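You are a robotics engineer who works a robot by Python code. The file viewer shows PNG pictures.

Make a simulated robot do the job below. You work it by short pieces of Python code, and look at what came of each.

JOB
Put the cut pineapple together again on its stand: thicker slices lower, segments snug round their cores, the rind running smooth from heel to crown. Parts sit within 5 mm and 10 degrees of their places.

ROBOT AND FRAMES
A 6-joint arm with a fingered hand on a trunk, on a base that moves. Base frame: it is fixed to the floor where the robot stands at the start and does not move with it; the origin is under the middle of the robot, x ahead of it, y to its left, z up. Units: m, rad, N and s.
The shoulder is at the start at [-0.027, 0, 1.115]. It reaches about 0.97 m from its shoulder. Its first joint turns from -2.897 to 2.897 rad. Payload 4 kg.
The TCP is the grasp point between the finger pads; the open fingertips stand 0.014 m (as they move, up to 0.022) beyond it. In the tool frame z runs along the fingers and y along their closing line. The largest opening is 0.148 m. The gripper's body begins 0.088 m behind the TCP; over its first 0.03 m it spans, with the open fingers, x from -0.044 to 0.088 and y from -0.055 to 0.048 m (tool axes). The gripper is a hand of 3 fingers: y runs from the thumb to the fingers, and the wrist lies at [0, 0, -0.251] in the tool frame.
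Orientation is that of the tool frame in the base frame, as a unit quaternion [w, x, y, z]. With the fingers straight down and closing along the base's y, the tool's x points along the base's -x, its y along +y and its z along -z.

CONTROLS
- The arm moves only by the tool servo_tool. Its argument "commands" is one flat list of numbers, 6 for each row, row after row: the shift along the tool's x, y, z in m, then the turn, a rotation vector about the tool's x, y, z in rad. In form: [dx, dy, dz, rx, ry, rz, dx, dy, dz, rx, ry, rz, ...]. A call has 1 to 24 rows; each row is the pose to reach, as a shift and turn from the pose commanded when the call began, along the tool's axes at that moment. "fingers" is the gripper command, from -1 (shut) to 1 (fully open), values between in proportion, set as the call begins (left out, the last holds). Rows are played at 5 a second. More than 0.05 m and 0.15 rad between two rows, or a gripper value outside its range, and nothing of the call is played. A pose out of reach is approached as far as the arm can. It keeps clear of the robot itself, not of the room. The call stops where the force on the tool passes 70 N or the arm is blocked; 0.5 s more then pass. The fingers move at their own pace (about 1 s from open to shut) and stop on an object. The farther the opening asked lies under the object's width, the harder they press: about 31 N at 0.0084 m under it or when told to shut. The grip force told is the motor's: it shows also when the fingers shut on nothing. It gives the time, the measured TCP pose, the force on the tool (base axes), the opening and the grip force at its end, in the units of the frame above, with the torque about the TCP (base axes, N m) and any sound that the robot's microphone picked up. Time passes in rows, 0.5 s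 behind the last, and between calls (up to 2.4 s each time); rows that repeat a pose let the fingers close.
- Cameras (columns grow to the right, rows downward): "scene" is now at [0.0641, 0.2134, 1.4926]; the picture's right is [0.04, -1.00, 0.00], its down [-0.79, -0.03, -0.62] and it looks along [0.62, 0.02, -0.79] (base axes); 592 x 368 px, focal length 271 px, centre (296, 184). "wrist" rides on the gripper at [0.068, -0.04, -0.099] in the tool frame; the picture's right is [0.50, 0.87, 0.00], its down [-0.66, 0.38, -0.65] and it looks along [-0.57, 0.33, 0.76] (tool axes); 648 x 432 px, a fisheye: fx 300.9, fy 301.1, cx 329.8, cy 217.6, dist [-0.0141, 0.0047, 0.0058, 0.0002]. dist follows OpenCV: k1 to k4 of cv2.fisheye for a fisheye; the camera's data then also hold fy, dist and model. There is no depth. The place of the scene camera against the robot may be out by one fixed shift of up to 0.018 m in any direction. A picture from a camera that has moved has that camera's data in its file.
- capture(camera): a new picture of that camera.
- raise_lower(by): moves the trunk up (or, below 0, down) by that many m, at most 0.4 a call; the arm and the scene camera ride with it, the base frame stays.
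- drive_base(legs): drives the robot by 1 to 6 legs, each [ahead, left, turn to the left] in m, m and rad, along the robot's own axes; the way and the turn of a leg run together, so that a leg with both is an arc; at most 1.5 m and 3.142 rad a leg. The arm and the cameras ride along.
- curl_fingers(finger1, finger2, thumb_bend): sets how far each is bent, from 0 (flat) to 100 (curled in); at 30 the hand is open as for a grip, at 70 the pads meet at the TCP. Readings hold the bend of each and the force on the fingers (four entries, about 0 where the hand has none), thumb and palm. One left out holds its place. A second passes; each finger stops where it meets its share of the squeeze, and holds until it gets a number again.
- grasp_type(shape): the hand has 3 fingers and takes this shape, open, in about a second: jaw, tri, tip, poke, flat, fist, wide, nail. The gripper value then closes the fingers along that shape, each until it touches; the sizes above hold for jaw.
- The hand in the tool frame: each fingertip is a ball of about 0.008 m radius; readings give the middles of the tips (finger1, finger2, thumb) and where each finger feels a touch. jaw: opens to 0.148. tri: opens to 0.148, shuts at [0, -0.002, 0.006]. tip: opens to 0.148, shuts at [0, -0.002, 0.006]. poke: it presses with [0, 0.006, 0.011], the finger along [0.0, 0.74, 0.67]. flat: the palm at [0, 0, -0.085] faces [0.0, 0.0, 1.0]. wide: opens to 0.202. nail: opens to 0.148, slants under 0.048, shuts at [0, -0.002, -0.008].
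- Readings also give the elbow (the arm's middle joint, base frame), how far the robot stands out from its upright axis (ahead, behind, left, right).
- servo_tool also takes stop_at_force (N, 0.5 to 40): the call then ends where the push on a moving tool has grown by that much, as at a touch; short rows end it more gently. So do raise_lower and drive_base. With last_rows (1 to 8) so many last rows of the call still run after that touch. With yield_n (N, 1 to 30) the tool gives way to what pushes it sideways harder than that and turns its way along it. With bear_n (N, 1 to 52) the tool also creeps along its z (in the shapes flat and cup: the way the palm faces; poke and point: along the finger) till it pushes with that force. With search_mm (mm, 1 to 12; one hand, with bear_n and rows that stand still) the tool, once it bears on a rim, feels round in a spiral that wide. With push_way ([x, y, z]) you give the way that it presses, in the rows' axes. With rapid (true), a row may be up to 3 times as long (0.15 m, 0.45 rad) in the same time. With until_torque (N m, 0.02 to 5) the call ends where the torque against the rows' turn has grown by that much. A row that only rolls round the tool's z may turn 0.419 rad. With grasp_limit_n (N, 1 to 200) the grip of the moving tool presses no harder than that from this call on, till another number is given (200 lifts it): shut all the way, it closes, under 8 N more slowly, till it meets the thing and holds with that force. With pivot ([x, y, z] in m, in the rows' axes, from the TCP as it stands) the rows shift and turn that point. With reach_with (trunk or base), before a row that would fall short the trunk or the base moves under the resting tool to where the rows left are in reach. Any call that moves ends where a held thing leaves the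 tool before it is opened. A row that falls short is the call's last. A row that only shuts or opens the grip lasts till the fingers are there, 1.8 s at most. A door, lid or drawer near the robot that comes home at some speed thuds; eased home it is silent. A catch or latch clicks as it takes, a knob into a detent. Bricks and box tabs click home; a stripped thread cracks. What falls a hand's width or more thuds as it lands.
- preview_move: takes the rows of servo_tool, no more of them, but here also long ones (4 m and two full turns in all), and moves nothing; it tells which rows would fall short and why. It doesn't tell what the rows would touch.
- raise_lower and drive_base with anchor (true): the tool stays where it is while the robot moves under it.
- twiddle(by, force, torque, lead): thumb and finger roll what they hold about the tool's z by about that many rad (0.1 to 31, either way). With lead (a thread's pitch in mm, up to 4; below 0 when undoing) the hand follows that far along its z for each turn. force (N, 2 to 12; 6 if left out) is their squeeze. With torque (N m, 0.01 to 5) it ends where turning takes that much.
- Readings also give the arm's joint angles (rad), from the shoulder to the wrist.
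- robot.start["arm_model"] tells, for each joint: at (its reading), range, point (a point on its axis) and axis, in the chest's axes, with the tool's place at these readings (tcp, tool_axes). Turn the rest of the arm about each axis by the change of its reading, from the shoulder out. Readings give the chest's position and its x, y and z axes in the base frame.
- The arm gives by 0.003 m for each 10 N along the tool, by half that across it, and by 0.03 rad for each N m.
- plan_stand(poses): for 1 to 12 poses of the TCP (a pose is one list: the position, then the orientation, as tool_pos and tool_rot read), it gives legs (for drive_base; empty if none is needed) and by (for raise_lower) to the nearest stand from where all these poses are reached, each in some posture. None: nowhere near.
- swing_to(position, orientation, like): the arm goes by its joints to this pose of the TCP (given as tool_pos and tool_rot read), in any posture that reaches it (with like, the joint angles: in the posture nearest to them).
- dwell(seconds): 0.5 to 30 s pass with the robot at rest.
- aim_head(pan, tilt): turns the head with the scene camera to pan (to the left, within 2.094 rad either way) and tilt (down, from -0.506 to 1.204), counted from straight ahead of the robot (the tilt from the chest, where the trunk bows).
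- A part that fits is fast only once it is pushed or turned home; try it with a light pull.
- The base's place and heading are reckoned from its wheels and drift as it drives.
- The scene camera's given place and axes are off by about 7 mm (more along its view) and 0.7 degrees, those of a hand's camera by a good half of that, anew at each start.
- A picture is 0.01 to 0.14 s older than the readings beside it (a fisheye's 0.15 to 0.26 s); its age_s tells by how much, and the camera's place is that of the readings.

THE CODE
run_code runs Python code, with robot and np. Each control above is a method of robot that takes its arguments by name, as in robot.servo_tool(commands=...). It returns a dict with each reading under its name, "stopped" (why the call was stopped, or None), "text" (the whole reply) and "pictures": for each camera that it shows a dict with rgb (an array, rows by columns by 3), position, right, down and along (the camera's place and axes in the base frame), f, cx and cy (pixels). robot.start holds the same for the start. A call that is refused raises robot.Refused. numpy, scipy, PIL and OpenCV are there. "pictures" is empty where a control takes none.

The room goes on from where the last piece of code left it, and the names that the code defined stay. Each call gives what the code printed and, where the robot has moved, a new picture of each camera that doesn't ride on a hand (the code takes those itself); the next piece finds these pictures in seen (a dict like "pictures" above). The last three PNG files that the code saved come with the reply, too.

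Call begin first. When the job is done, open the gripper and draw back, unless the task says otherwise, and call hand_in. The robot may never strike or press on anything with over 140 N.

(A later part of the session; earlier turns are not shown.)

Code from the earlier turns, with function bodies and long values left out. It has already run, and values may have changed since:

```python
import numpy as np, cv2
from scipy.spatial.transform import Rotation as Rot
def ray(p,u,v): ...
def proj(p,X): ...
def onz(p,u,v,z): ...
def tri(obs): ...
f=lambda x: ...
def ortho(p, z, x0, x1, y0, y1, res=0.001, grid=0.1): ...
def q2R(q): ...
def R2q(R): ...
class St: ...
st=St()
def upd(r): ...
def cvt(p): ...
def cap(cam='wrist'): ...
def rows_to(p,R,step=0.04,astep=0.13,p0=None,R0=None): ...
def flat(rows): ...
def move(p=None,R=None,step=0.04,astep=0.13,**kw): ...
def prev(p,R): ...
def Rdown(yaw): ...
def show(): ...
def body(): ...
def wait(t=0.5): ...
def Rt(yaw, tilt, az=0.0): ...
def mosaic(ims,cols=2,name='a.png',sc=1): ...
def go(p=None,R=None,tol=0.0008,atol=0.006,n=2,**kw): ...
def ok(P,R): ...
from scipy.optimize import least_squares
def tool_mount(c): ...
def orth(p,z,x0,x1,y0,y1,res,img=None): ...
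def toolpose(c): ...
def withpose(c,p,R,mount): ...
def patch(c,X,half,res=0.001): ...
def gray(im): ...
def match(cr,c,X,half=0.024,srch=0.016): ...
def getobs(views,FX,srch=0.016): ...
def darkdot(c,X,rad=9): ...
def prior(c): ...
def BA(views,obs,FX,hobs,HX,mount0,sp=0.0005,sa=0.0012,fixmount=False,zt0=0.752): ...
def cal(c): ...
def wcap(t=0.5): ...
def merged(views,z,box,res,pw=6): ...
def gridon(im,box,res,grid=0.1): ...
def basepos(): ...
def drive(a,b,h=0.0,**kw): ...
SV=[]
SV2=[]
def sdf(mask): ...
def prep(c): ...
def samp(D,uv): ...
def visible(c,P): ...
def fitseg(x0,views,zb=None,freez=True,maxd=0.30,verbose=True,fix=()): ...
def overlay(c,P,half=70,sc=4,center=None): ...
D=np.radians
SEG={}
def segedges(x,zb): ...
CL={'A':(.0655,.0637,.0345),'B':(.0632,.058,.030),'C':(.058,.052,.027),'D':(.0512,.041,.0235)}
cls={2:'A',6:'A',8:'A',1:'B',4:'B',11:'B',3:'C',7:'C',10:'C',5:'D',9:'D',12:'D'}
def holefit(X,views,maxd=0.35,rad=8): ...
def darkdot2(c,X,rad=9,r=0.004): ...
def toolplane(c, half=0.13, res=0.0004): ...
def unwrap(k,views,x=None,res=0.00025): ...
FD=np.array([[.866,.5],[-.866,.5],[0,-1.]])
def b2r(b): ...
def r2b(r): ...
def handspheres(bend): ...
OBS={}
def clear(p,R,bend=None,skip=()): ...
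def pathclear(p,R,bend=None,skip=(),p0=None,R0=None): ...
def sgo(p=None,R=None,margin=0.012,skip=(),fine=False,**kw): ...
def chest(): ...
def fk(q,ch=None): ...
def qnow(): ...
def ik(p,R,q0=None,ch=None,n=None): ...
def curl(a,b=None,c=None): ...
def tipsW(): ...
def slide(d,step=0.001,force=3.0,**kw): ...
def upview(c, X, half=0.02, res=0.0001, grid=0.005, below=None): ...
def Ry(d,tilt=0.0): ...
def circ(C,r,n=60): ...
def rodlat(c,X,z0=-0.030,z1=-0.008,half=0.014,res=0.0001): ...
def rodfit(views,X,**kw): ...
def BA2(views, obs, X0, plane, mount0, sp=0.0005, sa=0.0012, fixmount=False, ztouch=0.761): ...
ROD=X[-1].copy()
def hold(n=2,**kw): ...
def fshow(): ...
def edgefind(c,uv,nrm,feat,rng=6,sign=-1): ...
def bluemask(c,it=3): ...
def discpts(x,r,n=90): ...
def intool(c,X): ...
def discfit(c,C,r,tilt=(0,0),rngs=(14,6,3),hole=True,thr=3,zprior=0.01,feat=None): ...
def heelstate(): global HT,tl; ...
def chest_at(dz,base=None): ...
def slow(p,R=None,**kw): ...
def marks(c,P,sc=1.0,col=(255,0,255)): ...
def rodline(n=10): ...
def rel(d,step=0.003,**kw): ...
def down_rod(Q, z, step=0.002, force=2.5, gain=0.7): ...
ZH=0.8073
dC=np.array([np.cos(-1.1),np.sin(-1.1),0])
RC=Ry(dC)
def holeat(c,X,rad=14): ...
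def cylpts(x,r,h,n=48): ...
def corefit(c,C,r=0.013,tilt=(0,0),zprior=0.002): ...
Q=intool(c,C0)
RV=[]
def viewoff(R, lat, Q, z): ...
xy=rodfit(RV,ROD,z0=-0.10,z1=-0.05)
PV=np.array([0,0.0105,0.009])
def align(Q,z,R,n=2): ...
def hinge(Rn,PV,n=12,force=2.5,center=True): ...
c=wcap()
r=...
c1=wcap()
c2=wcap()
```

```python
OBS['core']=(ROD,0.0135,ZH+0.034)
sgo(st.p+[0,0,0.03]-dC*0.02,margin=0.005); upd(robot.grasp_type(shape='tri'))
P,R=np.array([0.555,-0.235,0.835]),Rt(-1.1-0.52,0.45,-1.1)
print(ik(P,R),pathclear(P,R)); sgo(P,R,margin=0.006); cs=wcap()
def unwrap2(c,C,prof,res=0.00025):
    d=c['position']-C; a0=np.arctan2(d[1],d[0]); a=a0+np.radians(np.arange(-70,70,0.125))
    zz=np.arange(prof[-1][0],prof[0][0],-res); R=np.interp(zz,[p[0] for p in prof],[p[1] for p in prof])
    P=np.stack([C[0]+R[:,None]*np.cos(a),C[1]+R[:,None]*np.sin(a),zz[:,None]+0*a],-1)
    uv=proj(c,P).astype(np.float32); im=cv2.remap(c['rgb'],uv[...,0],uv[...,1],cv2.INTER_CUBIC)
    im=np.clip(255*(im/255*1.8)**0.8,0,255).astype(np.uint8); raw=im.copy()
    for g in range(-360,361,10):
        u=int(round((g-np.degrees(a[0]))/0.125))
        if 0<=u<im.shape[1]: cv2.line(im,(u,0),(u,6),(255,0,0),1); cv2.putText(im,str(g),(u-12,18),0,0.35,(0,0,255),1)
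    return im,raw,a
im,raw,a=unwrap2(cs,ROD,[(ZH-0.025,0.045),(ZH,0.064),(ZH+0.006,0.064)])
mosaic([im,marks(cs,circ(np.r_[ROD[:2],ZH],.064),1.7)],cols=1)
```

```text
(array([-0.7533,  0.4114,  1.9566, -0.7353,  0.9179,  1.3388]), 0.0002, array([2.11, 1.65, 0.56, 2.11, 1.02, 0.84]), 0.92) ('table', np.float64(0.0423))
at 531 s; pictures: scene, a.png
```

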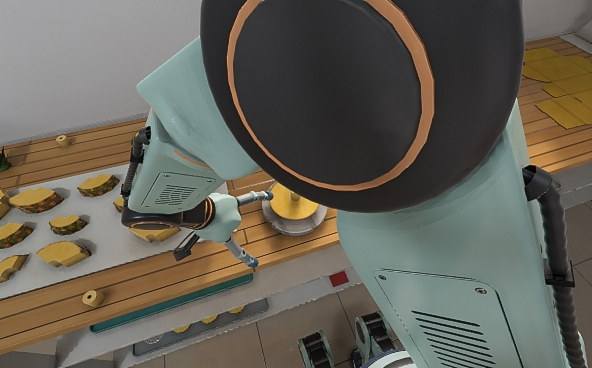

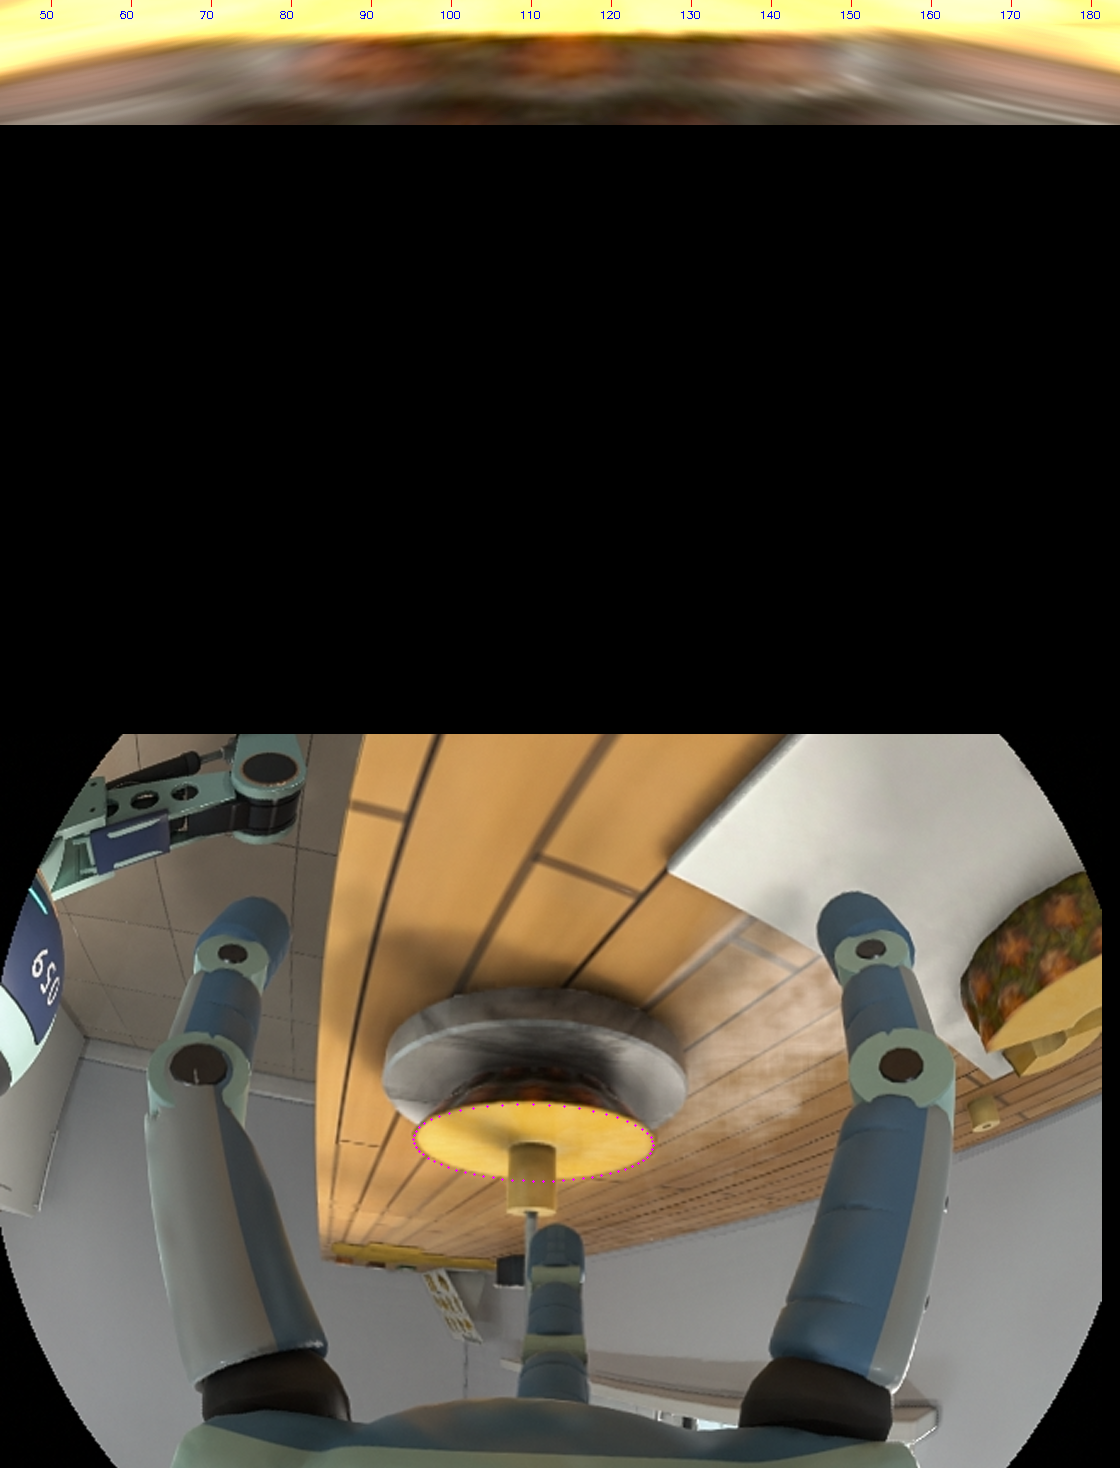

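```python
BETA=[D(186),D(66),D(-54)]
sgo((0.55,-0.235,0.95),Rdown(-1.2)); sgo((0.56,-0.30,1.08),Rdown(-0.5))
upd(robot.raise_lower(by=0.1,anchor=True))
drive(0.20,0.02); upd(robot.aim_head(pan=-0.55,tilt=0.95))
def rodscan(yaws=(-0.3,-1.6,-2.9),z=1.0):
    global RV
    RV=[]
    if st.p[2]<z-0.005: sgo(np.r_[st.p[:2],z])
    for yaw in yaws:
        sgo(np.r_[ROD[:2],z],Rdown(yaw)); RV.append(wcap())
    old=ROD.copy(); ROD[:2]=rodfit(RV,ROD); ROD[:2]=rodfit(RV,ROD); print('rod moved mm',((ROD-old)*1000).round(1))
    mosaic([upview(c,ROD,0.015,below=0.03) for c in RV],cols=len(RV),name='b.png')
rodscan()
def toppts(x):
    cx,cy,ph,al,ri,Rb,Rt_,h,zb=x; e=lambda a:np.stack([np.cos(a),np.sin(a),0*a],-1); C=np.array([cx,cy,zb+h]); P=[];N=[];W=[]
    ea=e(ph+al*np.linspace(-.46,.46,30)); P.append(C+ea*Rt_); N.append(ea); W+=[0.5]*30
    for sg in(-1,1):
        a=np.float64(ph+sg*al/2); P.append(C+e(a)*(ri+(Rt_-ri)*np.linspace(.08,.88,16))[:,None]); N.append(np.tile(e(a+sg*np.pi/2),(16,1))); W+=[1]*16
    ea=e(ph+al*np.linspace(-.38,.38,9)); P.append(C+ea*ri); N.append(-ea); W+=[1]*9
    return np.concatenate(P),np.concatenate(N),np.array(W)
def topfit(x0,views,free=(0,1,2),rngs=(12,6,3),voff=0.5,verbose=True):
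    x=np.array(x0,float); free=list(free); off=np.zeros((len(views),2))
    for c in views:
        if 'ft' not in c:
            im=c['rgb'].astype(float); c['ft']=im[...,0]+im[...,1]-1.3*im[...,2]; c['bm']=bluemask(c)
    for rng in rngs:
        P,N,Wt=toppts(x); E=[]
        for i,c in enumerate(views):
            uv=proj(c,P)+off[i]; T=np.cross(N,[0,0,1.]); tg=proj(c,P+T*0.001)+off[i]-uv; n=np.c_[tg[:,1],-tg[:,0]]; n/=np.linalg.norm(n,axis=1)[:,None]
            n*=np.sign(((proj(c,P+N*0.001)+off[i]-uv)*n).sum(1))[:,None]
            e,g=edgefind(c,uv,n,c['ft'],rng); ui=np.clip(e[:,0].astype(int),0,647); vi=np.clip(e[:,1].astype(int),0,431)
            okk=(g>5)&~c['bm'][vi,ui]&(e[:,1]>2)&(e[:,1]<428)&(c['ft'][np.clip((e-2.5*n)[:,1].astype(int),0,431),np.clip((e-2.5*n)[:,0].astype(int),0,647)]>130)
            E.append((e,n,okk))
        def res(z):
            y=x.copy(); y[free]=z[:len(free)]; P=toppts(y)[0]; o=z[len(free):].reshape(-1,2)
            return np.concatenate([(((proj(c,P)+o[i]-E[i][0])*E[i][1]).sum(1)*Wt)[E[i][2]] for i,c in enumerate(views)]+[o.ravel()/voff])
        so=least_squares(res,np.r_[x[free],off.ravel()],loss='soft_l1' if rng>3 else 'cauchy',f_scale=0.6,x_scale=np.r_[np.array([.001,.001,.02,.02,.001,.001,.001,.001,.001])[free],np.ones(off.size)])
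        x[free]=so.x[:len(free)]; off=so.x[len(free):].reshape(-1,2)
    if verbose: print('c %.4f %.4f ph %6.1f al %.1f ri %.1f Rt %.1f top %.4f n %s med %.2f'%(x[0],x[1],np.degrees(x[2]),np.degrees(x[3]),x[4]*1e3,x[6]*1e3,x[7]+x[8],[int(e[2].sum()) for e in E],np.median(abs(so.fun))))
    return x
SV=[cal(c) for c in SV]; SV2=[cal(c) for c in SV2]
for k in range(1,13):
    x=SEG[k].copy(); x[3]=D(117); x[5:8]=CL[cls[k]]; x[8]=0.7655
    vs=[c for c in(SV2 if k in(4,5,6,7,8) else SV) if np.linalg.norm(c['position']-[x[0],x[1],.79])<0.3 and visible(c,toppts(x)[0]).mean()>0.75]
    x=topfit(x,vs,(0,1,2,7),verbose=False,rngs=(6,4)); print(k,cls[k],end=' '); SEG[k]=topfit(x,vs,(0,1,2,3,4,6,7),rngs=(3,2))
```

```text
base [0.2    0.0105] -0.007 chest [0.1457 0.0126 1.1196] pitch 0.143 out [0.453, 0.285, 0.351, 0.26] travel [-0.265, 0.052]
rod [ 0.6045 -0.3686] resid mm [ 1.43 -0.61  1.48] score [2.2, 2.4, 12.5] w [6.2, 5.9, 5.9]
rod [ 0.6094 -0.3664] resid mm [ 0.36 -0.15  0.36] score [8.6, 9.0, 8.7] w [5.7, 5.9, 6.3]
rod moved mm [-1.2  5.7  0. ]
1 B c 0.8283 0.3277 ph   90.5 al 116.9 ri 13.7 Rt 57.0 top 0.7964 n [71, 71, 62, 54, 71, 71] med 0.09
2 A c 0.8483 0.2621 ph  175.1 al 116.7 ri 13.8 Rt 62.5 top 0.8002 n [71, 71, 71, 71] med 0.15
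3 C c 0.8521 0.1295 ph  191.7 al 117.0 ri 13.6 Rt 50.5 top 0.7906 n [71, 71] med 0.06
4 B c 0.8072 -0.0192 ph   -8.7 al 117.1 ri 13.6 Rt 57.4 top 0.7954 n [69, 71, 71] med 0.14
5 D c 0.8086 -0.1508 ph   16.6 al 116.4 ri 13.9 Rt 40.4 top 0.7874 n [71, 71, 71, 71] med 0.14
6 A c 0.7714 -0.1179 ph  187.6 al 116.8 ri 13.8 Rt 62.3 top 0.8005 n [68, 71, 71, 71] med 0.13
7 C c 0.7665 0.0281 ph  180.5 al 116.8 ri 13.8 Rt 50.4 top 0.7910 n [57, 71, 68] med 0.11
8 A c 0.6030 -0.0187 ph  -11.5 al 117.3 ri 13.6 Rt 62.4 top 0.7999 n [71, 62, 71] med 0.16
9 D c 0.7452 0.1817 ph  172.6 al 117.1 ri 13.6 Rt 40.1 top 0.7880 n [71, 71, 71, 71, 71, 71, 71] med 0.08
10 C c 0.7579 0.3193 ph  188.4 al 116.8 ri 13.7 Rt 50.5 top 0.7915 n [70, 71, 71, 71, 71, 71] med 0.10
11 B c 0.6027 0.1848 ph  -15.3 al 117.0 ri 13.8 Rt 57.7 top 0.7956 n [71, 71, 71, 56, 71] med 0.15
12 D c 0.6167 0.2760 ph   42.4 al 117.3 ri 13.7 Rt 40.0 top 0.7885 n [71, 71, 71] med 0.11
at 551 s; pictures: scene, b.png
```

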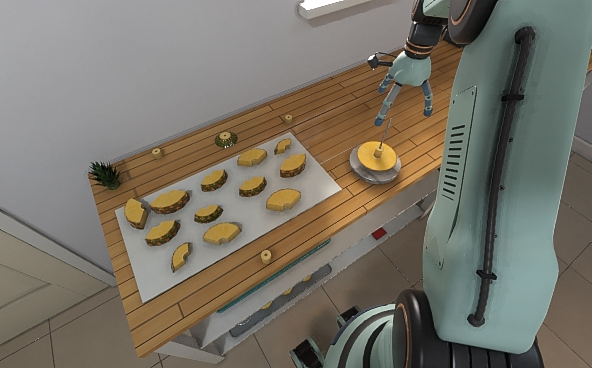

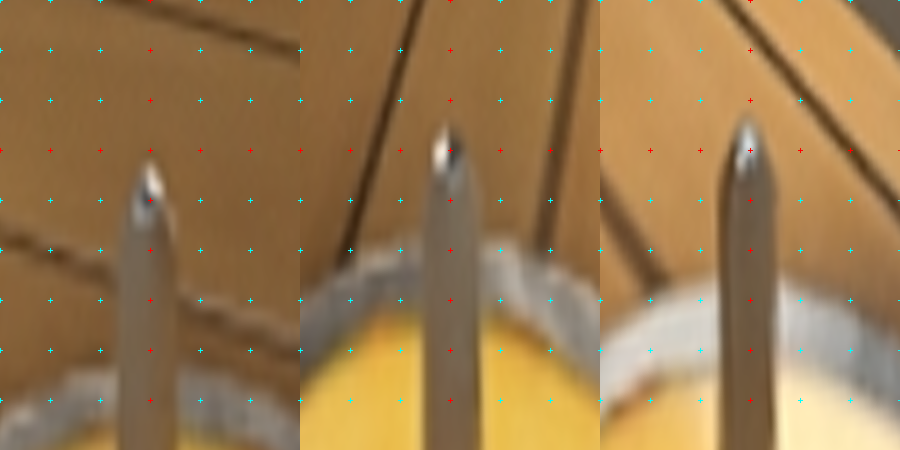

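```python
from scipy.spatial import cKDTree
ZBD=0.766
CL={'A':(.0645,.0624,.0342),'B':(.0625,.0574,.0298),'C':(.0575,.0505,.0252),'D':(.0506,.0402,.0220)}
for k in SEG: SEG[k][3:]=[D(117),.0137,*CL[cls[k]],ZBD]; SEG[k][:2]+=[0,0.003]; OBS.pop('s%d'%k,None)
def segcloud(x):
    cx,cy,ph,al,ri,Rb,Rt_,h,zb=x; P=[]
    for t in np.linspace(0,1,8):
        R=Rb+(Rt_-Rb)*t+0.001+0.004*t*(1-t); z=zb+h*t
        for a in ph+al*np.linspace(-.5,.5,45): P.append([cx+R*np.cos(a),cy+R*np.sin(a),z])
        for sg in(-.5,.5):
            for r in np.linspace(ri,R,18): P.append([cx+r*np.cos(ph+al*sg),cy+r*np.sin(ph+al*sg),z])
    for r in np.linspace(ri,Rt_,12):
        for a in ph+al*np.linspace(-.5,.5,max(5,int(r*al/0.004))): P.append([cx+r*np.cos(a),cy+r*np.sin(a),zb+h])
    return np.array(P)
TREE={}
def settree(k): TREE['s%d'%k]=cKDTree(segcloud(SEG[k]))
for k in SEG: settree(k)
def clear(p,R,bend=None,skip=()):
    S=handspheres(st.r['bend'] if bend is None else bend); P=p+S[:,:3]@R.T; rr=S[:,3]; out={}
    def cyl(c,r,ztop):
        dr=np.hypot(P[:,0]-c[0],P[:,1]-c[1])-r; dz=P[:,2]-ztop
        return (np.where((dr>0)&(dz>0),np.hypot(dr,dz),np.maximum(dr,dz))-rr).min()
    out['rod']=cyl(ROD,.003,ROD[2]); out['table']=(P[:,2]-rr).min()-0.761; out['wall']=1.085-(P[:,0]+rr).max()
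    inb=(P[:,0]>0.57)&(P[:,0]<0.9)&(P[:,1]>-0.22)&(P[:,1]<0.42)
    if inb.any(): out['board']=(P[inb,2]-rr[inb]).min()-ZBD
    out['plate']=cyl(ROD,.085,.7825)
    for k,(c,r,zt) in OBS.items(): out[k]=cyl(c,r,zt)
    for k,T in TREE.items():
        if k not in skip and np.linalg.norm(T.data[0]-p)<0.3: out[k]=(T.query(P,distance_upper_bound=0.06)[0]-rr).min()
    for k in skip: out.pop(k,None)
    return out
def near(cl,n=4): return [(k,round(float(v)*1000,1)) for k,v in sorted(cl.items(),key=lambda t:t[1])[:n]]
GP={'A':(.042,4,.013),'B':(.040,4,.012),'C':(.036,0,.012),'D':(.030,0,.011)}   # place on the cut face, lean, depth of the tips
def seggrasp(x,cl,rho=0.007):
    s_,tilt,dep=GP[cl]; hh=x[3]/2; uf=s_*np.cos(hh)-rho*np.sin(hh); vf=s_*np.sin(hh)+rho*np.cos(hh); rf=vf/0.866; u0=uf+rf/2
    t=1-dep/x[7]; rt=x[5]+(x[6]-x[5])*t+0.0015+rho-u0
    e=np.array([np.cos(x[2]),np.sin(x[2]),0]); R=Ry(-e,D(tilt))
    p=np.array([x[0],x[1],x[8]+x[7]-dep])+e*u0-R@[0,0,0.006]
    return p,R,rf,rt
def yawof(R): return np.arctan2(R[1,1],R[0,1])-np.pi/2
def goyaw(p,R,**kw):
    # turn the way round that keeps joint 6 inside its range
    p=np.asarray(p,float); sh=chest()[0][:2]+[0.03,0]
    def unw(yaw,P):
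        psi=np.arctan2(P[1]-sh[1],P[0]-sh[0]); return (yaw-psi+np.pi/2+np.pi)%(2*np.pi)-np.pi-np.pi/2+psi
    y0=unw(yawof(st.R),st.p); y1=unw(yawof(R),p); n=int(np.ceil(abs(y1-y0)/1.6)); p0=st.p.copy()
    tilt0=Rot.from_matrix(st.R@Rdown(y0).T).as_rotvec(); tilt1=Rot.from_matrix(R@Rdown(y1).T).as_rotvec()
    for i in range(1,n):
        t=i/n; Ri=Rdown(y0+(y1-y0)*t); Ri=Ri@Rot.from_rotvec((Rdown(y0).T@tilt0)*(1-t)+(Rdown(y1).T@tilt1)*t).as_matrix()
        sgo(p0+(p-p0)*t,Ri,**{k:v for k,v in kw.items() if k!='fine'})
    return sgo(p,R,**kw)
for k in SEG:
    p,R,rf,rt=seggrasp(SEG[k],cls[k]); b=[r2b(rf+.007)]*2+[r2b(rt+.006)]
    print(k,cls[k],p,round(rf,4),round(rt,4),near(clear(p,R,b),4))
k=8; p,R,rf,rt=seggrasp(SEG[k],'A')
sgo((0.62,-0.15,1.0),Rdown(-2.9)); c1=None
goyaw(p+[0,0,0.07],Rdown(0.3)); c1=wcap()
print(ik(p,R))
```

```text
1 B [0.8279 0.3679 0.7898] 0.0436 0.0312 [('s1', 3.8), ('board', 7.2), ('table', 12.2), ('crown', 18.5)]
2 A [0.8093 0.2685 0.7932] 0.0456 0.0329 [('s2', 4.4), ('board', 10.5), ('table', 15.5), ('s1', 15.7)]
3 C [0.8201 0.1259 0.7852] 0.0397 0.0297 [('s3', 4.1), ('board', 5.2), ('table', 10.2), ('s2', 35.5)]
4 B [ 0.8439 -0.0218  0.7898] 0.0436 0.0312 [('s4', 3.8), ('board', 7.2), ('table', 12.2), ('s5', 34.0)]
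5 D [ 0.834  -0.1402  0.783 ] 0.0338 0.0273 [('board', 3.0), ('s5', 3.5), ('table', 8.0), ('s6', 24.0)]
6 A [ 0.7326 -0.1201  0.7932] 0.0456 0.0329 [('s6', 4.4), ('board', 10.5), ('table', 15.5), ('s5', 45.1)]
7 C [0.7338 0.0308 0.7852] 0.0397 0.0297 [('s7', 4.1), ('board', 5.2), ('table', 10.2), ('s8', 21.2)]
8 A [ 0.6414 -0.0236  0.7932] 0.0456 0.0329 [('s8', 4.4), ('board', 10.5), ('table', 15.5), ('s6', 40.1)]
9 D [0.7188 0.1881 0.783 ] 0.0338 0.0273 [('board', 3.0), ('s9', 3.5), ('s11', 4.8), ('table', 8.0)]
10 C [0.7255 0.3175 0.7852] 0.0397 0.0297 [('s10', 4.1), ('board', 5.2), ('table', 10.2), ('s2', 17.2)]
11 B [0.6385 0.178  0.7898] 0.0436 0.0312 [('s11', 3.8), ('board', 7.2), ('table', 12.2), ('s9', 15.9)]
12 D [0.6364 0.2969 0.783 ] 0.0338 0.0273 [('board', 3.0), ('s12', 3.5), ('table', 8.0), ('s11', 11.5)]
(array([ 0.0698,  0.6864,  1.8686,  0.0374,  0.5137, -3.0562]), 0.0002, array([ 2.79,  1.37,  0.62,  2.81,  1.46, -0.05]), 0.51)
at 559 s; pictures: scene
```

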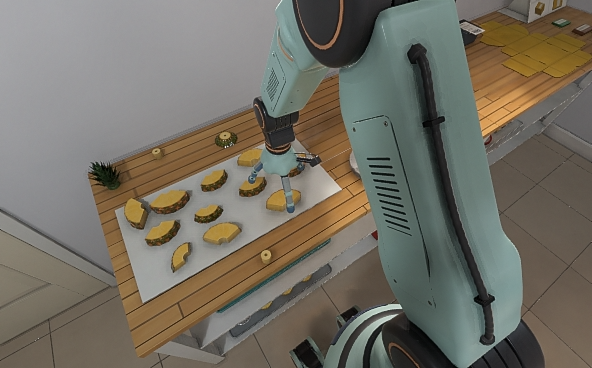

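```python
def contacts(p,R,x,rho=0.0065):
    T=cKDTree(segcloud(x)); out=[]; rs=np.arange(0.075,0.005,-0.0005)
    for i in range(3):
        P=p+np.c_[rs[:,None]*FD[i],np.full(len(rs),0.006)]@R.T; d=T.query(P)[0]; out.append(rs[np.argmax(d<rho)])
    return np.array(out)
def grasp_pose(k,dyaw=0):
    p,R,rf,rt=seggrasp(SEG[k],cls[k]); R=Rot.from_euler('z',dyaw).as_matrix()@R
    return p,R,contacts(p,R,SEG[k])
def setfingers(rs):
    b=[r2b(r) for r in rs]; curl(*b)
    if np.abs(np.array(st.r['bend'])-b).max()>2.5: curl(*b)
def approach(k,dyaw=0,pre=0.0065,c1=None):
    p,R,rc=grasp_pose(k,dyaw)
    goyaw(p+[0,0,0.06],R); c2=wcap(); vs=[c2] if c1 is None else [c1,c2]
    old=SEG[k].copy(); SEG[k]=topfit(SEG[k],vs,rngs=(20,10,5,3)); settree(k); print('moved',((SEG[k]-old)[:2]*1000).round(1),np.degrees(SEG[k][2]-old[2]).round(1))
    p,R,rc=grasp_pose(k,dyaw); setfingers(rc+pre)
    sgo(p+[0,0,0.03],R,fine=True,margin=0.002); c3=wcap(); SEG[k]=topfit(SEG[k],[c2,c3],rngs=(4,3)); settree(k)
    p,R,rc=grasp_pose(k,dyaw); print('contact radii',rc,'clear',near(clear(p,R)),pathclear(p,R))
    return p,R,rc,c3
p,R,rc,c3=approach(8,D(-6),c1=c1)
r=slide(p-st.p,step=0.002,force=2.5); go(p,R); show(); fshow(); c4=wcap()
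mosaic([marks(c,toppts(SEG[8])[0],1.4) for c in(c3,c4)])
```

```text
c 0.5994 -0.0176 ph  -11.6 al 117.0 ri 13.7 Rt 62.4 top 0.8002 n [68, 71] med 0.22
moved [-3.6 -1.9] -0.1
c 0.6000 -0.0180 ph  -11.5 al 117.0 ri 13.7 Rt 62.4 top 0.8002 n [71, 67] med 0.23
contact radii [0.042  0.0475 0.033 ] clear [('s8', 2.8), ('board', 10.5), ('table', 15.5), ('s6', 37.6)] ('s8', np.float64(0.0028))
p [ 0.6381 -0.0266  0.7929] z-axis [-0.06    0.0251 -0.9979] y-axis [-0.9536  0.2939  0.0648] F [ 0.   0.  -0.7] w 0.0617 gf 0.2 bend [48.0, 45.0, 53.0] q [0.082, 0.682, 0.0, 1.88, 0.061, 0.499, -2.991]
bend [48.0, 45.0, 53.0] ff [0.0, 0.1, 0.0, 0.0, 0.0, 0.1] gf 0.2 F [ 0.   0.  -0.7] tips [[0.0421, 0.0241, 0.006], [-0.0469, 0.0269, 0.0059], [-0.0005, -0.04, 0.0057]] {}
at 572 s; pictures: scene, a.png
```

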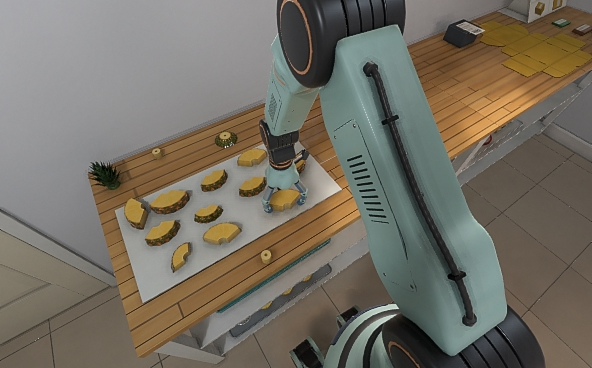

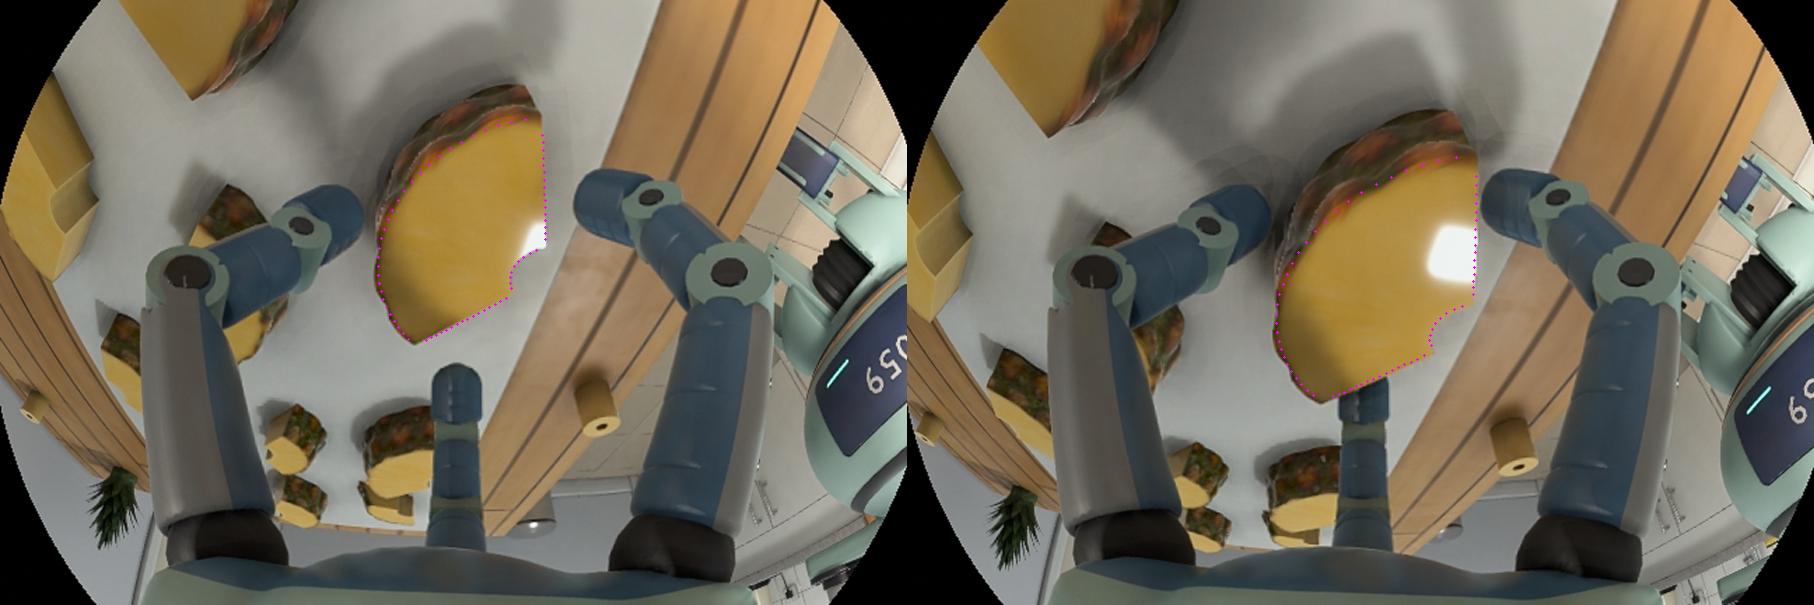

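```python
def topfit6(x0,c,tilt=(0,0),rngs=(10,5,3),zp=0.003,tp=0.1):
    x=np.array(x0,float); topfit(x,[c],verbose=False,rngs=(3,)) ; z=np.r_[x[0],x[1],x[2],x[8],tilt]
    def pts(z):
        y=x.copy(); y[:3]=z[:3]; y[8]=z[3]; P,N,Wt=toppts(y); C=np.array([y[0],y[1],y[7]+y[8]]); Rm=Rot.from_rotvec([z[4],z[5],0]).as_matrix()
        return C+(P-C)@Rm.T,N@Rm.T,Wt
    for rng in rngs:
        P,N,Wt=pts(z); uv=proj(c,P); T=np.cross(N,[0,0,1.]); tg=proj(c,P+T*0.001)-uv; n=np.c_[tg[:,1],-tg[:,0]]; n/=np.linalg.norm(n,axis=1)[:,None]
        n*=np.sign(((proj(c,P+N*0.001)-uv)*n).sum(1))[:,None]
        e,g=edgefind(c,uv,n,c['ft'],rng); cl=lambda q:(np.clip(q[:,1].astype(int),0,431),np.clip(q[:,0].astype(int),0,647))
        okk=(g>5)&~c['bm'][cl(e)]&(c['ft'][cl(e-2.5*n)]>130)
        so=least_squares(lambda z:np.r_[(((proj(c,pts(z)[0])-e)*n).sum(1)*Wt)[okk],(z[3]-x[8])/zp,z[4:]/tp],z,loss='soft_l1' if rng>3 else 'cauchy',f_scale=0.6,x_scale=[.001,.001,.02,.001,.02,.02]); z=so.x
    Rs=Rot.from_rotvec([z[4],z[5],0]).as_matrix()@Rot.from_euler('z',z[2]).as_matrix(); C=np.array([z[0],z[1],z[3]+x[7]])
    print('apex top',C,'ph %.1f'%np.degrees(z[2]),'tilt deg',np.degrees(z[4:]).round(1),'n',okk.sum(),'med %.2f'%np.median(abs(so.fun)))
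    return C,Rs,pts(z)[0]
G=St()
def inhand(k):
    c=wcap(); C=c['tp2']+c['tR2']@G.C; Rs=c['tR2']@G.R; x=SEG[k].copy(); x[:2]=C[:2]; x[8]=C[2]-x[7]; x[2]=np.arctan2(Rs[1,0],Rs[0,0])
    tl=Rot.from_matrix(Rs@Rot.from_euler('z',-x[2]).as_matrix()).as_rotvec()[:2]
    C,Rs,P=topfit6(x,c,tl); d=intool(c,C)-G.C; G.C=intool(c,C); G.R=c['tR2'].T@Rs
    print('  in tool',G.C,'change mm',(d*1000).round(1),'ff',st.r['finger forces'][:3]); return c,P
def grip(k,rc,past=0.005):
    c=wcap(0); x=SEG[k]; G.C=intool(c,np.array([x[0],x[1],x[7]+x[8]])); G.R=c['tR2'].T@Rot.from_euler('z',x[2]).as_matrix(); G.k=k
    curl(*[r2b(r+0.002) for r in rc]); curl(*[r2b(r-past) for r in rc]); fshow(); TREE.pop('s%d'%k,None)
hold(1,grasp_limit_n=15)
grip(8,rc); c5,P5=inhand(8)
move(st.p+[0,0,0.02],step=0.005); c6,P6=inhand(8); fshow(); print(wait(1)['mean force'])
mosaic([marks(c5,P5,1.4),marks(c6,P6,1.4)])
```

```text
bend [52.0, 49.0, 60.0] ff [6.7, 6.3, 0.1, 0.0, 10.6, 0.0] gf 11.4 F [0.7558 1.4102 0.6   ] tips [[0.0352, 0.0216, 0.0059], [-0.0398, 0.0234, 0.0067], [-0.0002, -0.0287, 0.0069]] {'touch': [[0.0317, 0.0168, 0.0062], [-0.0372, 0.0189, 0.0061], [0.0001, -0.0234, 0.0078]]}
apex top [ 0.5989 -0.0145  0.7985] ph -14.4 tilt deg [ 2.3 -0.8] n 53 med 0.32
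  in tool [-0.0004  0.0414 -0.0025] change mm [-3.   1.9  1.9] ff [6.6, 6.2, 0.1]
apex top [ 0.5978 -0.0124  0.8176] ph -14.9 tilt deg [3. 1.] n 59 med 0.27
  in tool [-0.0017  0.0424 -0.0014] change mm [-1.3  1.   1.1] ff [6.5, 6.2, 0.0]
bend [52.0, 49.0, 60.0] ff [6.5, 6.2, 0.0, 0.0, 10.2, 0.0] gf 11.6 F [-0.2235  0.0063 -0.7   ] tips [[0.0352, 0.0216, 0.0059], [-0.0402, 0.0241, 0.0072], [-0.0002, -0.0287, 0.0069]] {'touch': [[0.0322, 0.0166, 0.0058], [-0.0375, 0.0192, 0.0059], [-0.0006, -0.0237, 0.0071]]}
[-0.06, 0.03, -1.32]
at 578 s; pictures: scene, a.png
```

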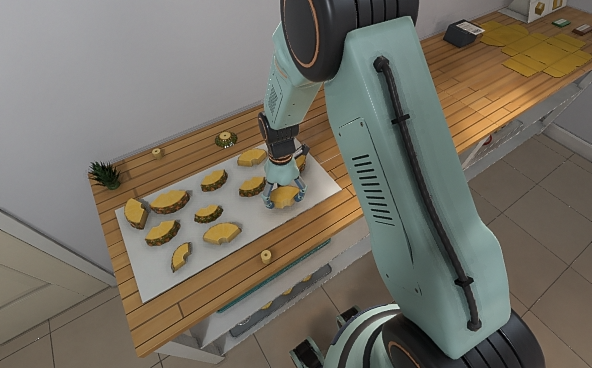

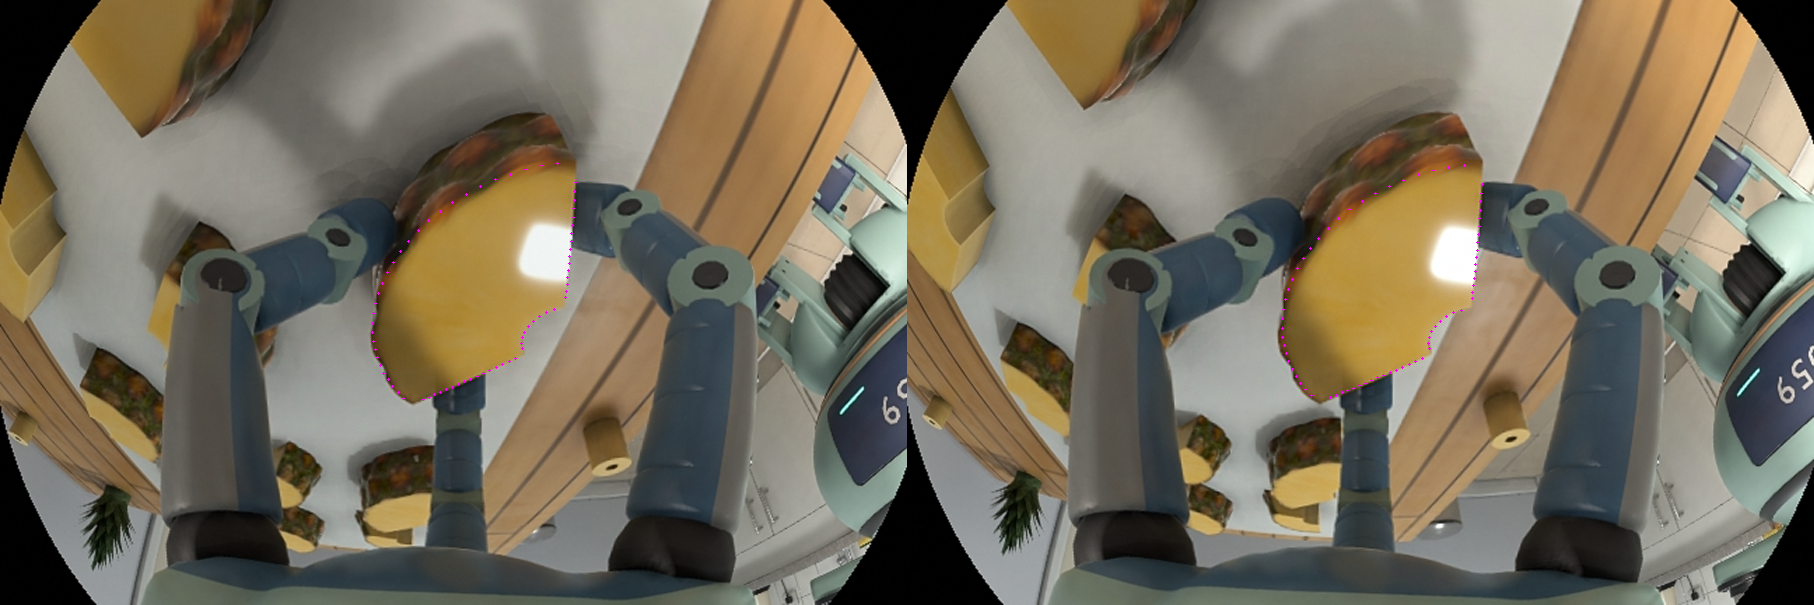

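```python
def inhand(k,tp=0.012,zp=0.0008):
    c=wcap(); C=c['tp2']+c['tR2']@G.C; Rs=c['tR2']@G.R; x=SEG[k].copy(); x[:2]=C[:2]; x[8]=C[2]-x[7]; x[2]=np.arctan2(Rs[1,0],Rs[0,0])
    tl=Rot.from_matrix(Rs@Rot.from_euler('z',-x[2]).as_matrix()).as_rotvec()[:2]
    C,Rs,P=topfit6(x,c,tl,tp=tp,zp=zp); d=intool(c,C)-G.C; G.C=intool(c,C); G.R=c['tR2'].T@Rs
    ff=st.r['finger forces']; print('  in tool',G.C,'change mm',(d*1000).round(1),'ff',ff[0],ff[1],ff[4]); return c,P
G.C[2]=-0.004; G.R=st.R.T@Rot.from_euler('z',D(-14.5)).as_matrix(); c,P=inhand(8)
def ev(a): return np.array([np.cos(a),np.sin(a),0])
def placepose(k,beta,d,zb):
    Rs=Rot.from_euler('z',beta).as_matrix(); R=Rs@G.R.T
    return np.r_[ROD[:2],zb+SEG[k][7]]+ev(beta)*d-R@G.C,R
def carry(k,beta,d,zb,zt=1.02):
    p,R=placepose(k,beta,d,zb); kw=dict(step=0.02,astep=0.1)
    sgo(np.r_[st.p[:2],0.92],**kw)
    p1=np.r_[(p+ev(beta)*0.012)[:2],zt]; mid=np.r_[st.p[:2]+(p1[:2]-st.p[:2])*0.25,zt]
    sgo(mid,**kw); goyaw(p1,R,**kw)
    c=wcap(); l=rodlat(c,ROD,z0=-0.11,z1=-0.03); print('rod lateral check mm',round(l[2][1]*1000,1),'score',round(l[2][0],1))
    return c
def hover(k,beta,d,zb):
    p,R=placepose(k,beta,d,zb)
    print('clear at place',near(clear(p,R)))
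    sgo(p+ev(beta)*0.010+[0,0,0.05],R,margin=0.005,step=0.015); c,P=inhand(k)
    p,R=placepose(k,beta,d,zb)
    sgo(p+[0,0,0.012],R,margin=0.002,fine=True,step=0.008); c,P=inhand(k); return c,P
c0=carry(8,BETA[2],0.016,ZH)
mosaic([marks(c0,np.r_[rodline(),circ(np.r_[ROD[:2],ZH],.064)],1.5)],cols=1)
```

```text
apex top [ 0.5991 -0.015   0.8193] ph -13.6 tilt deg [ 0.1 -2.1] n 49 med 0.28
  in tool [ 0.0003  0.0405 -0.0033] change mm [ 2.1 -1.8  0.7] ff 6.5 6.2 10.3
NOT OK [ 0.641  -0.1254  1.02  ] would fall short: row 1 (row 1: joint 6 at its end (1 is at the shoulder); short by 0.095 m and 0.017 rad; no clear posture reaches the last pose from here; it does with the base 0.1 m ahead and 0.0 to the left; it does with the tool turned by [-0.14, -0.209, 
Traceback (most recent call last):
  File "code63", line 25, in <module>
    c0=carry(8,BETA[2],0.016,ZH)
  File "code63", line 16, in carry
    sgo(mid,**kw); goyaw(p1,R,**kw)
    ~~~^^^^^^^^^^
  File "code23", line 43, in sgo
    if not ok(p,R): raise RuntimeError('not reachable')
                    ^^^^^^^^^^^^^^^^^^^^^^^^^^^^^^^^^^^
RuntimeError: not reachable
at 580 s; pictures: scene
```

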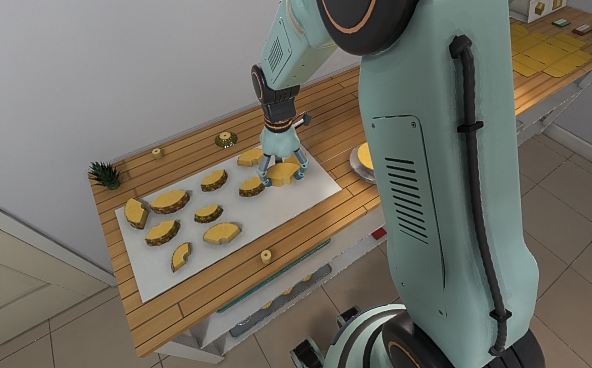

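```python
BETA=[D(162),D(42),D(-78)]
def psi_of(P):
    sh=chest()[0][:2]+[0.03,0]; return np.arctan2(P[1]-sh[1],P[0]-sh[0])
def relyaw(R,P): return (yawof(R)-psi_of(P)+np.pi/2+np.pi)%(2*np.pi)-np.pi-np.pi/2
def play(way,**kw):
    i=0
    while i<len(way):
        ch=way[i:i+24]; rows=[np.r_[st.R.T@(p-st.p),Rot.from_matrix(st.R.T@R).as_rotvec()] for p,R in ch]
        n=len(rows)
        for j,rw in enumerate(rows):
            if np.linalg.norm(rw[3:])>2.6: n=j; break
        t=robot.preview_move(commands=flat(rows[:n]))['text']
        if not t.startswith('every row'): raise RuntimeError(t[:250])
        r=upd(robot.servo_tool(commands=flat(rows[:n]),**kw)); i+=n
        if r['stopped']: raise RuntimeError('stopped '+r['stopped'])
    return r
def goyaw(p,R,step=0.035,astep=0.12,margin=0.012,fine=False,skip=(),**kw):
    p=np.asarray(p,float); p0=st.p.copy(); y0=relyaw(st.R,p0); y1=relyaw(R,p); a0=psi_of(p0); a1=psi_of(p)
    t0=Rot.from_matrix(Rdown(y0+a0).T@st.R).as_rotvec(); t1=Rot.from_matrix(Rdown(y1+a1).T@R).as_rotvec()
    n=int(max(1,np.ceil(np.linalg.norm(p-p0)/step),np.ceil((abs(y1+a1-y0-a0)+0.3*abs(a1-a0)+np.linalg.norm(t1-t0))/astep))); way=[]; pp,Rp=p0,st.R
    for t in np.arange(1,n+1)/n:
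        P=p0+(p-p0)*t; Ri=Rdown(y0+(y1-y0)*t+psi_of(P))@Rot.from_rotvec(t0+(t1-t0)*t).as_matrix(); way.append((P,Ri))
        k,v=pathclear(P,Ri,p0=pp,R0=Rp,skip=skip); pp,Rp=P,Ri
        if v<margin: raise RuntimeError(f'path too close to {k}: {v}')
    r=play(way,**kw)
    return go(p,R) if fine else r
def carry(k,beta,d,zb,zt=1.02):
    p,R=placepose(k,beta,d,zb); kw=dict(step=0.02,astep=0.1)
    if st.p[2]<0.9: sgo(np.r_[st.p[:2],0.92],**kw)
    p1=np.r_[(p+ev(beta)*0.012)[:2],zt]; mid=np.r_[st.p[:2]+(p1[:2]-st.p[:2])*0.3,zt]
    y=relyaw(st.R,st.p)*0.7+relyaw(R,p1)*0.3
    goyaw(mid,Rdown(y+psi_of(mid))@Rdown(yawof(R)).T@R,**kw); goyaw(p1,R,**kw)
    c=wcap(); l=rodlat(c,ROD,z0=-0.11,z1=-0.03); print('rod lateral check mm',round(l[2][1]*1000,1),'score',round(l[2][0],1))
    return c
c0=carry(8,BETA[2],0.016,ZH); show()
mosaic([marks(c0,np.r_[rodline(),circ(np.r_[ROD[:2],ZH],.064)],1.5)],cols=1)
```

```text
rod lateral check mm -10.7 score 0.3
p [ 0.6194 -0.4325  1.0182] z-axis [-0.0236  0.0974 -0.995 ] y-axis [-0.146   0.9842  0.0998] F [ 0.1164 -0.6297 -1.4   ] w 0.0461 gf 11.5 bend [52.0, 49.0, 60.0] q [0.824, 0.761, 0.0, 0.998, 0.155, 1.375, -2.592]
at 586 s; pictures: scene, a.png
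```

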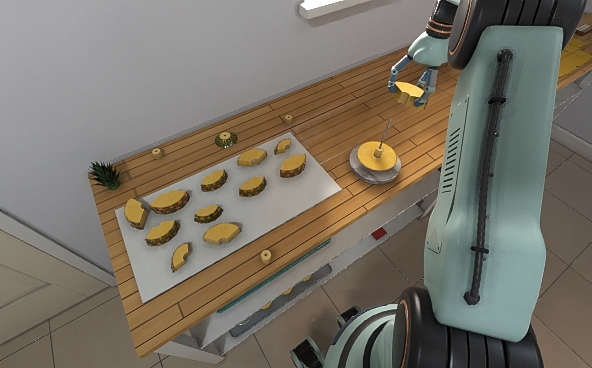

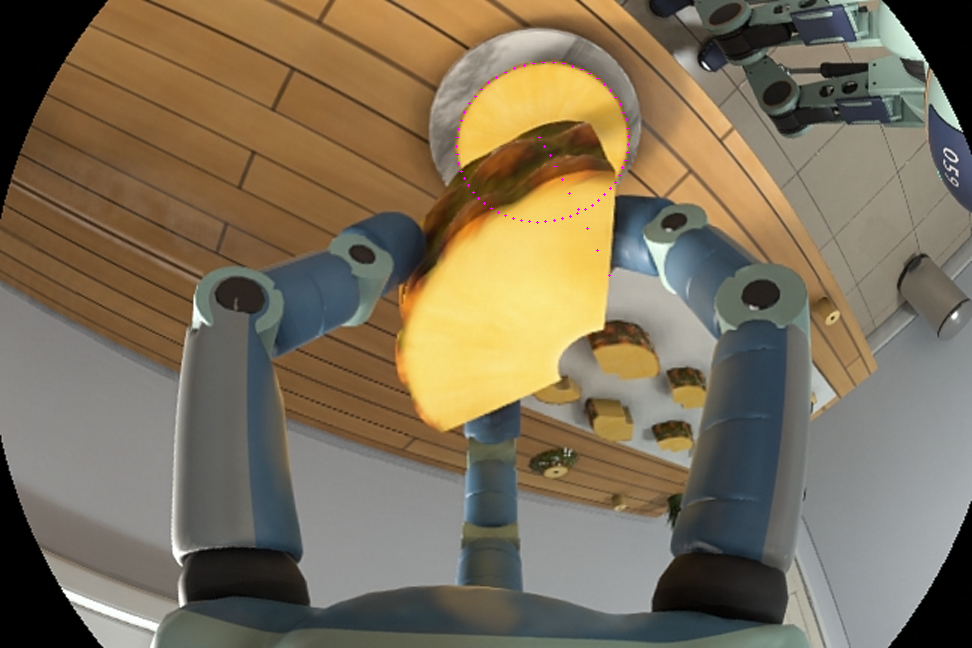

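```python
G.R=R.T@Rot.from_euler('z',D(-14)).as_matrix(); G.C[2]=-0.0036
def inhand(k,tp=0.0005,zp=0.0003):
    c=wcap(); C=c['tp2']+c['tR2']@G.C; Rs=c['tR2']@G.R; x=SEG[k].copy(); x[:2]=C[:2]; x[8]=C[2]-x[7]; x[2]=np.arctan2(Rs[1,0],Rs[0,0])
    tl=Rot.from_matrix(Rs@Rot.from_euler('z',-x[2]).as_matrix()).as_rotvec()[:2]
    C,Rs,P=topfit6(x,c,tl,tp=tp,zp=zp); d=intool(c,C)-G.C; G.C=intool(c,C); G.R=c['tR2'].T@Rs
    ff=st.r['finger forces']; print('  in tool',G.C,'change mm',(d*1000).round(1),'ff',ff[0],ff[1],ff[4]); return c,P
import inspect
def topfit6(x0,c,tilt=(0,0),rngs=(10,5,3),zp=0.003,tp=0.1):
    x=np.array(x0,float); z=np.r_[x[0],x[1],x[2],x[8],tilt]; tilt=np.array(tilt)
    if 'ft' not in c:
        im=c['rgb'].astype(float); c['ft']=im[...,0]+im[...,1]-1.3*im[...,2]; c['bm']=bluemask(c)
    def pts(z):
        y=x.copy(); y[:3]=z[:3]; y[8]=z[3]; P,N,Wt=toppts(y); C=np.array([y[0],y[1],y[7]+y[8]]); Rm=Rot.from_rotvec([z[4],z[5],0]).as_matrix()
        return C+(P-C)@Rm.T,N@Rm.T,Wt
    for rng in rngs:
        P,N,Wt=pts(z); uv=proj(c,P); T=np.cross(N,[0,0,1.]); tg=proj(c,P+T*0.001)-uv; n=np.c_[tg[:,1],-tg[:,0]]; n/=np.linalg.norm(n,axis=1)[:,None]
        n*=np.sign(((proj(c,P+N*0.001)-uv)*n).sum(1))[:,None]
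        e,g=edgefind(c,uv,n,c['ft'],rng); cl=lambda q:(np.clip(q[:,1].astype(int),0,431),np.clip(q[:,0].astype(int),0,647))
        okk=(g>5)&~c['bm'][cl(e)]&(c['ft'][cl(e-2.5*n)]>130)
        so=least_squares(lambda z:np.r_[(((proj(c,pts(z)[0])-e)*n).sum(1)*Wt)[okk],np.repeat(np.r_[(z[3]-x[8])/zp,(z[4:]-tilt)/tp],4)/2],z,loss='soft_l1',f_scale=0.6,x_scale=[.001,.001,.02,.001,.02,.02]); z=so.x
    Rs=Rot.from_rotvec([z[4],z[5],0]).as_matrix()@Rot.from_euler('z',z[2]).as_matrix(); C=np.array([z[0],z[1],z[3]+x[7]])
    print('apex top',C,'ph %.1f'%np.degrees(z[2]),'tilt deg',np.degrees(z[4:]).round(1),'n',okk.sum(),'med %.2f'%np.median(abs(so.fun[:okk.sum()])))
    return C,Rs,pts(z)[0]
c,P=hover(8,BETA[2],0.016,ZH); show()
mosaic([marks(c,np.r_[P,rodline(),circ(np.r_[ROD[:2],ZH],.064),circ(np.r_[ROD[:2],ZH+.034],.013,16)],2)],cols=1)
```

```text
clear at place [('rod', 11.9), ('stack', 14.5), ('core', 27.3), ('plate', 36.7)]
apex top [ 0.6152 -0.3918  0.8921] ph -78.4 tilt deg [0.  0.1] n 59 med 0.31
  in tool [-0.0003  0.0405 -0.0037] change mm [-0.6  0.  -0.1] ff 6.1 6.3 10.2
apex top [ 0.613  -0.3814  0.8534] ph -77.9 tilt deg [0.  0.2] n 57 med 0.43
  in tool [-0.0001  0.0404 -0.0038] change mm [ 0.2 -0.1 -0.1] ff 6.1 6.3 10.2
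p [ 0.6197 -0.4209  0.8469] z-axis [-0.0143  0.0694 -0.9975] y-axis [-0.146   0.9867  0.0708] F [-0.5634  0.6423 -1.3   ] w 0.046 gf 11.1 bend [52.0, 49.0, 60.0] q [0.78, 0.92, 0.0, 1.204, 0.169, 0.983, -2.608]
at 591 s; pictures: scene, a.png
```

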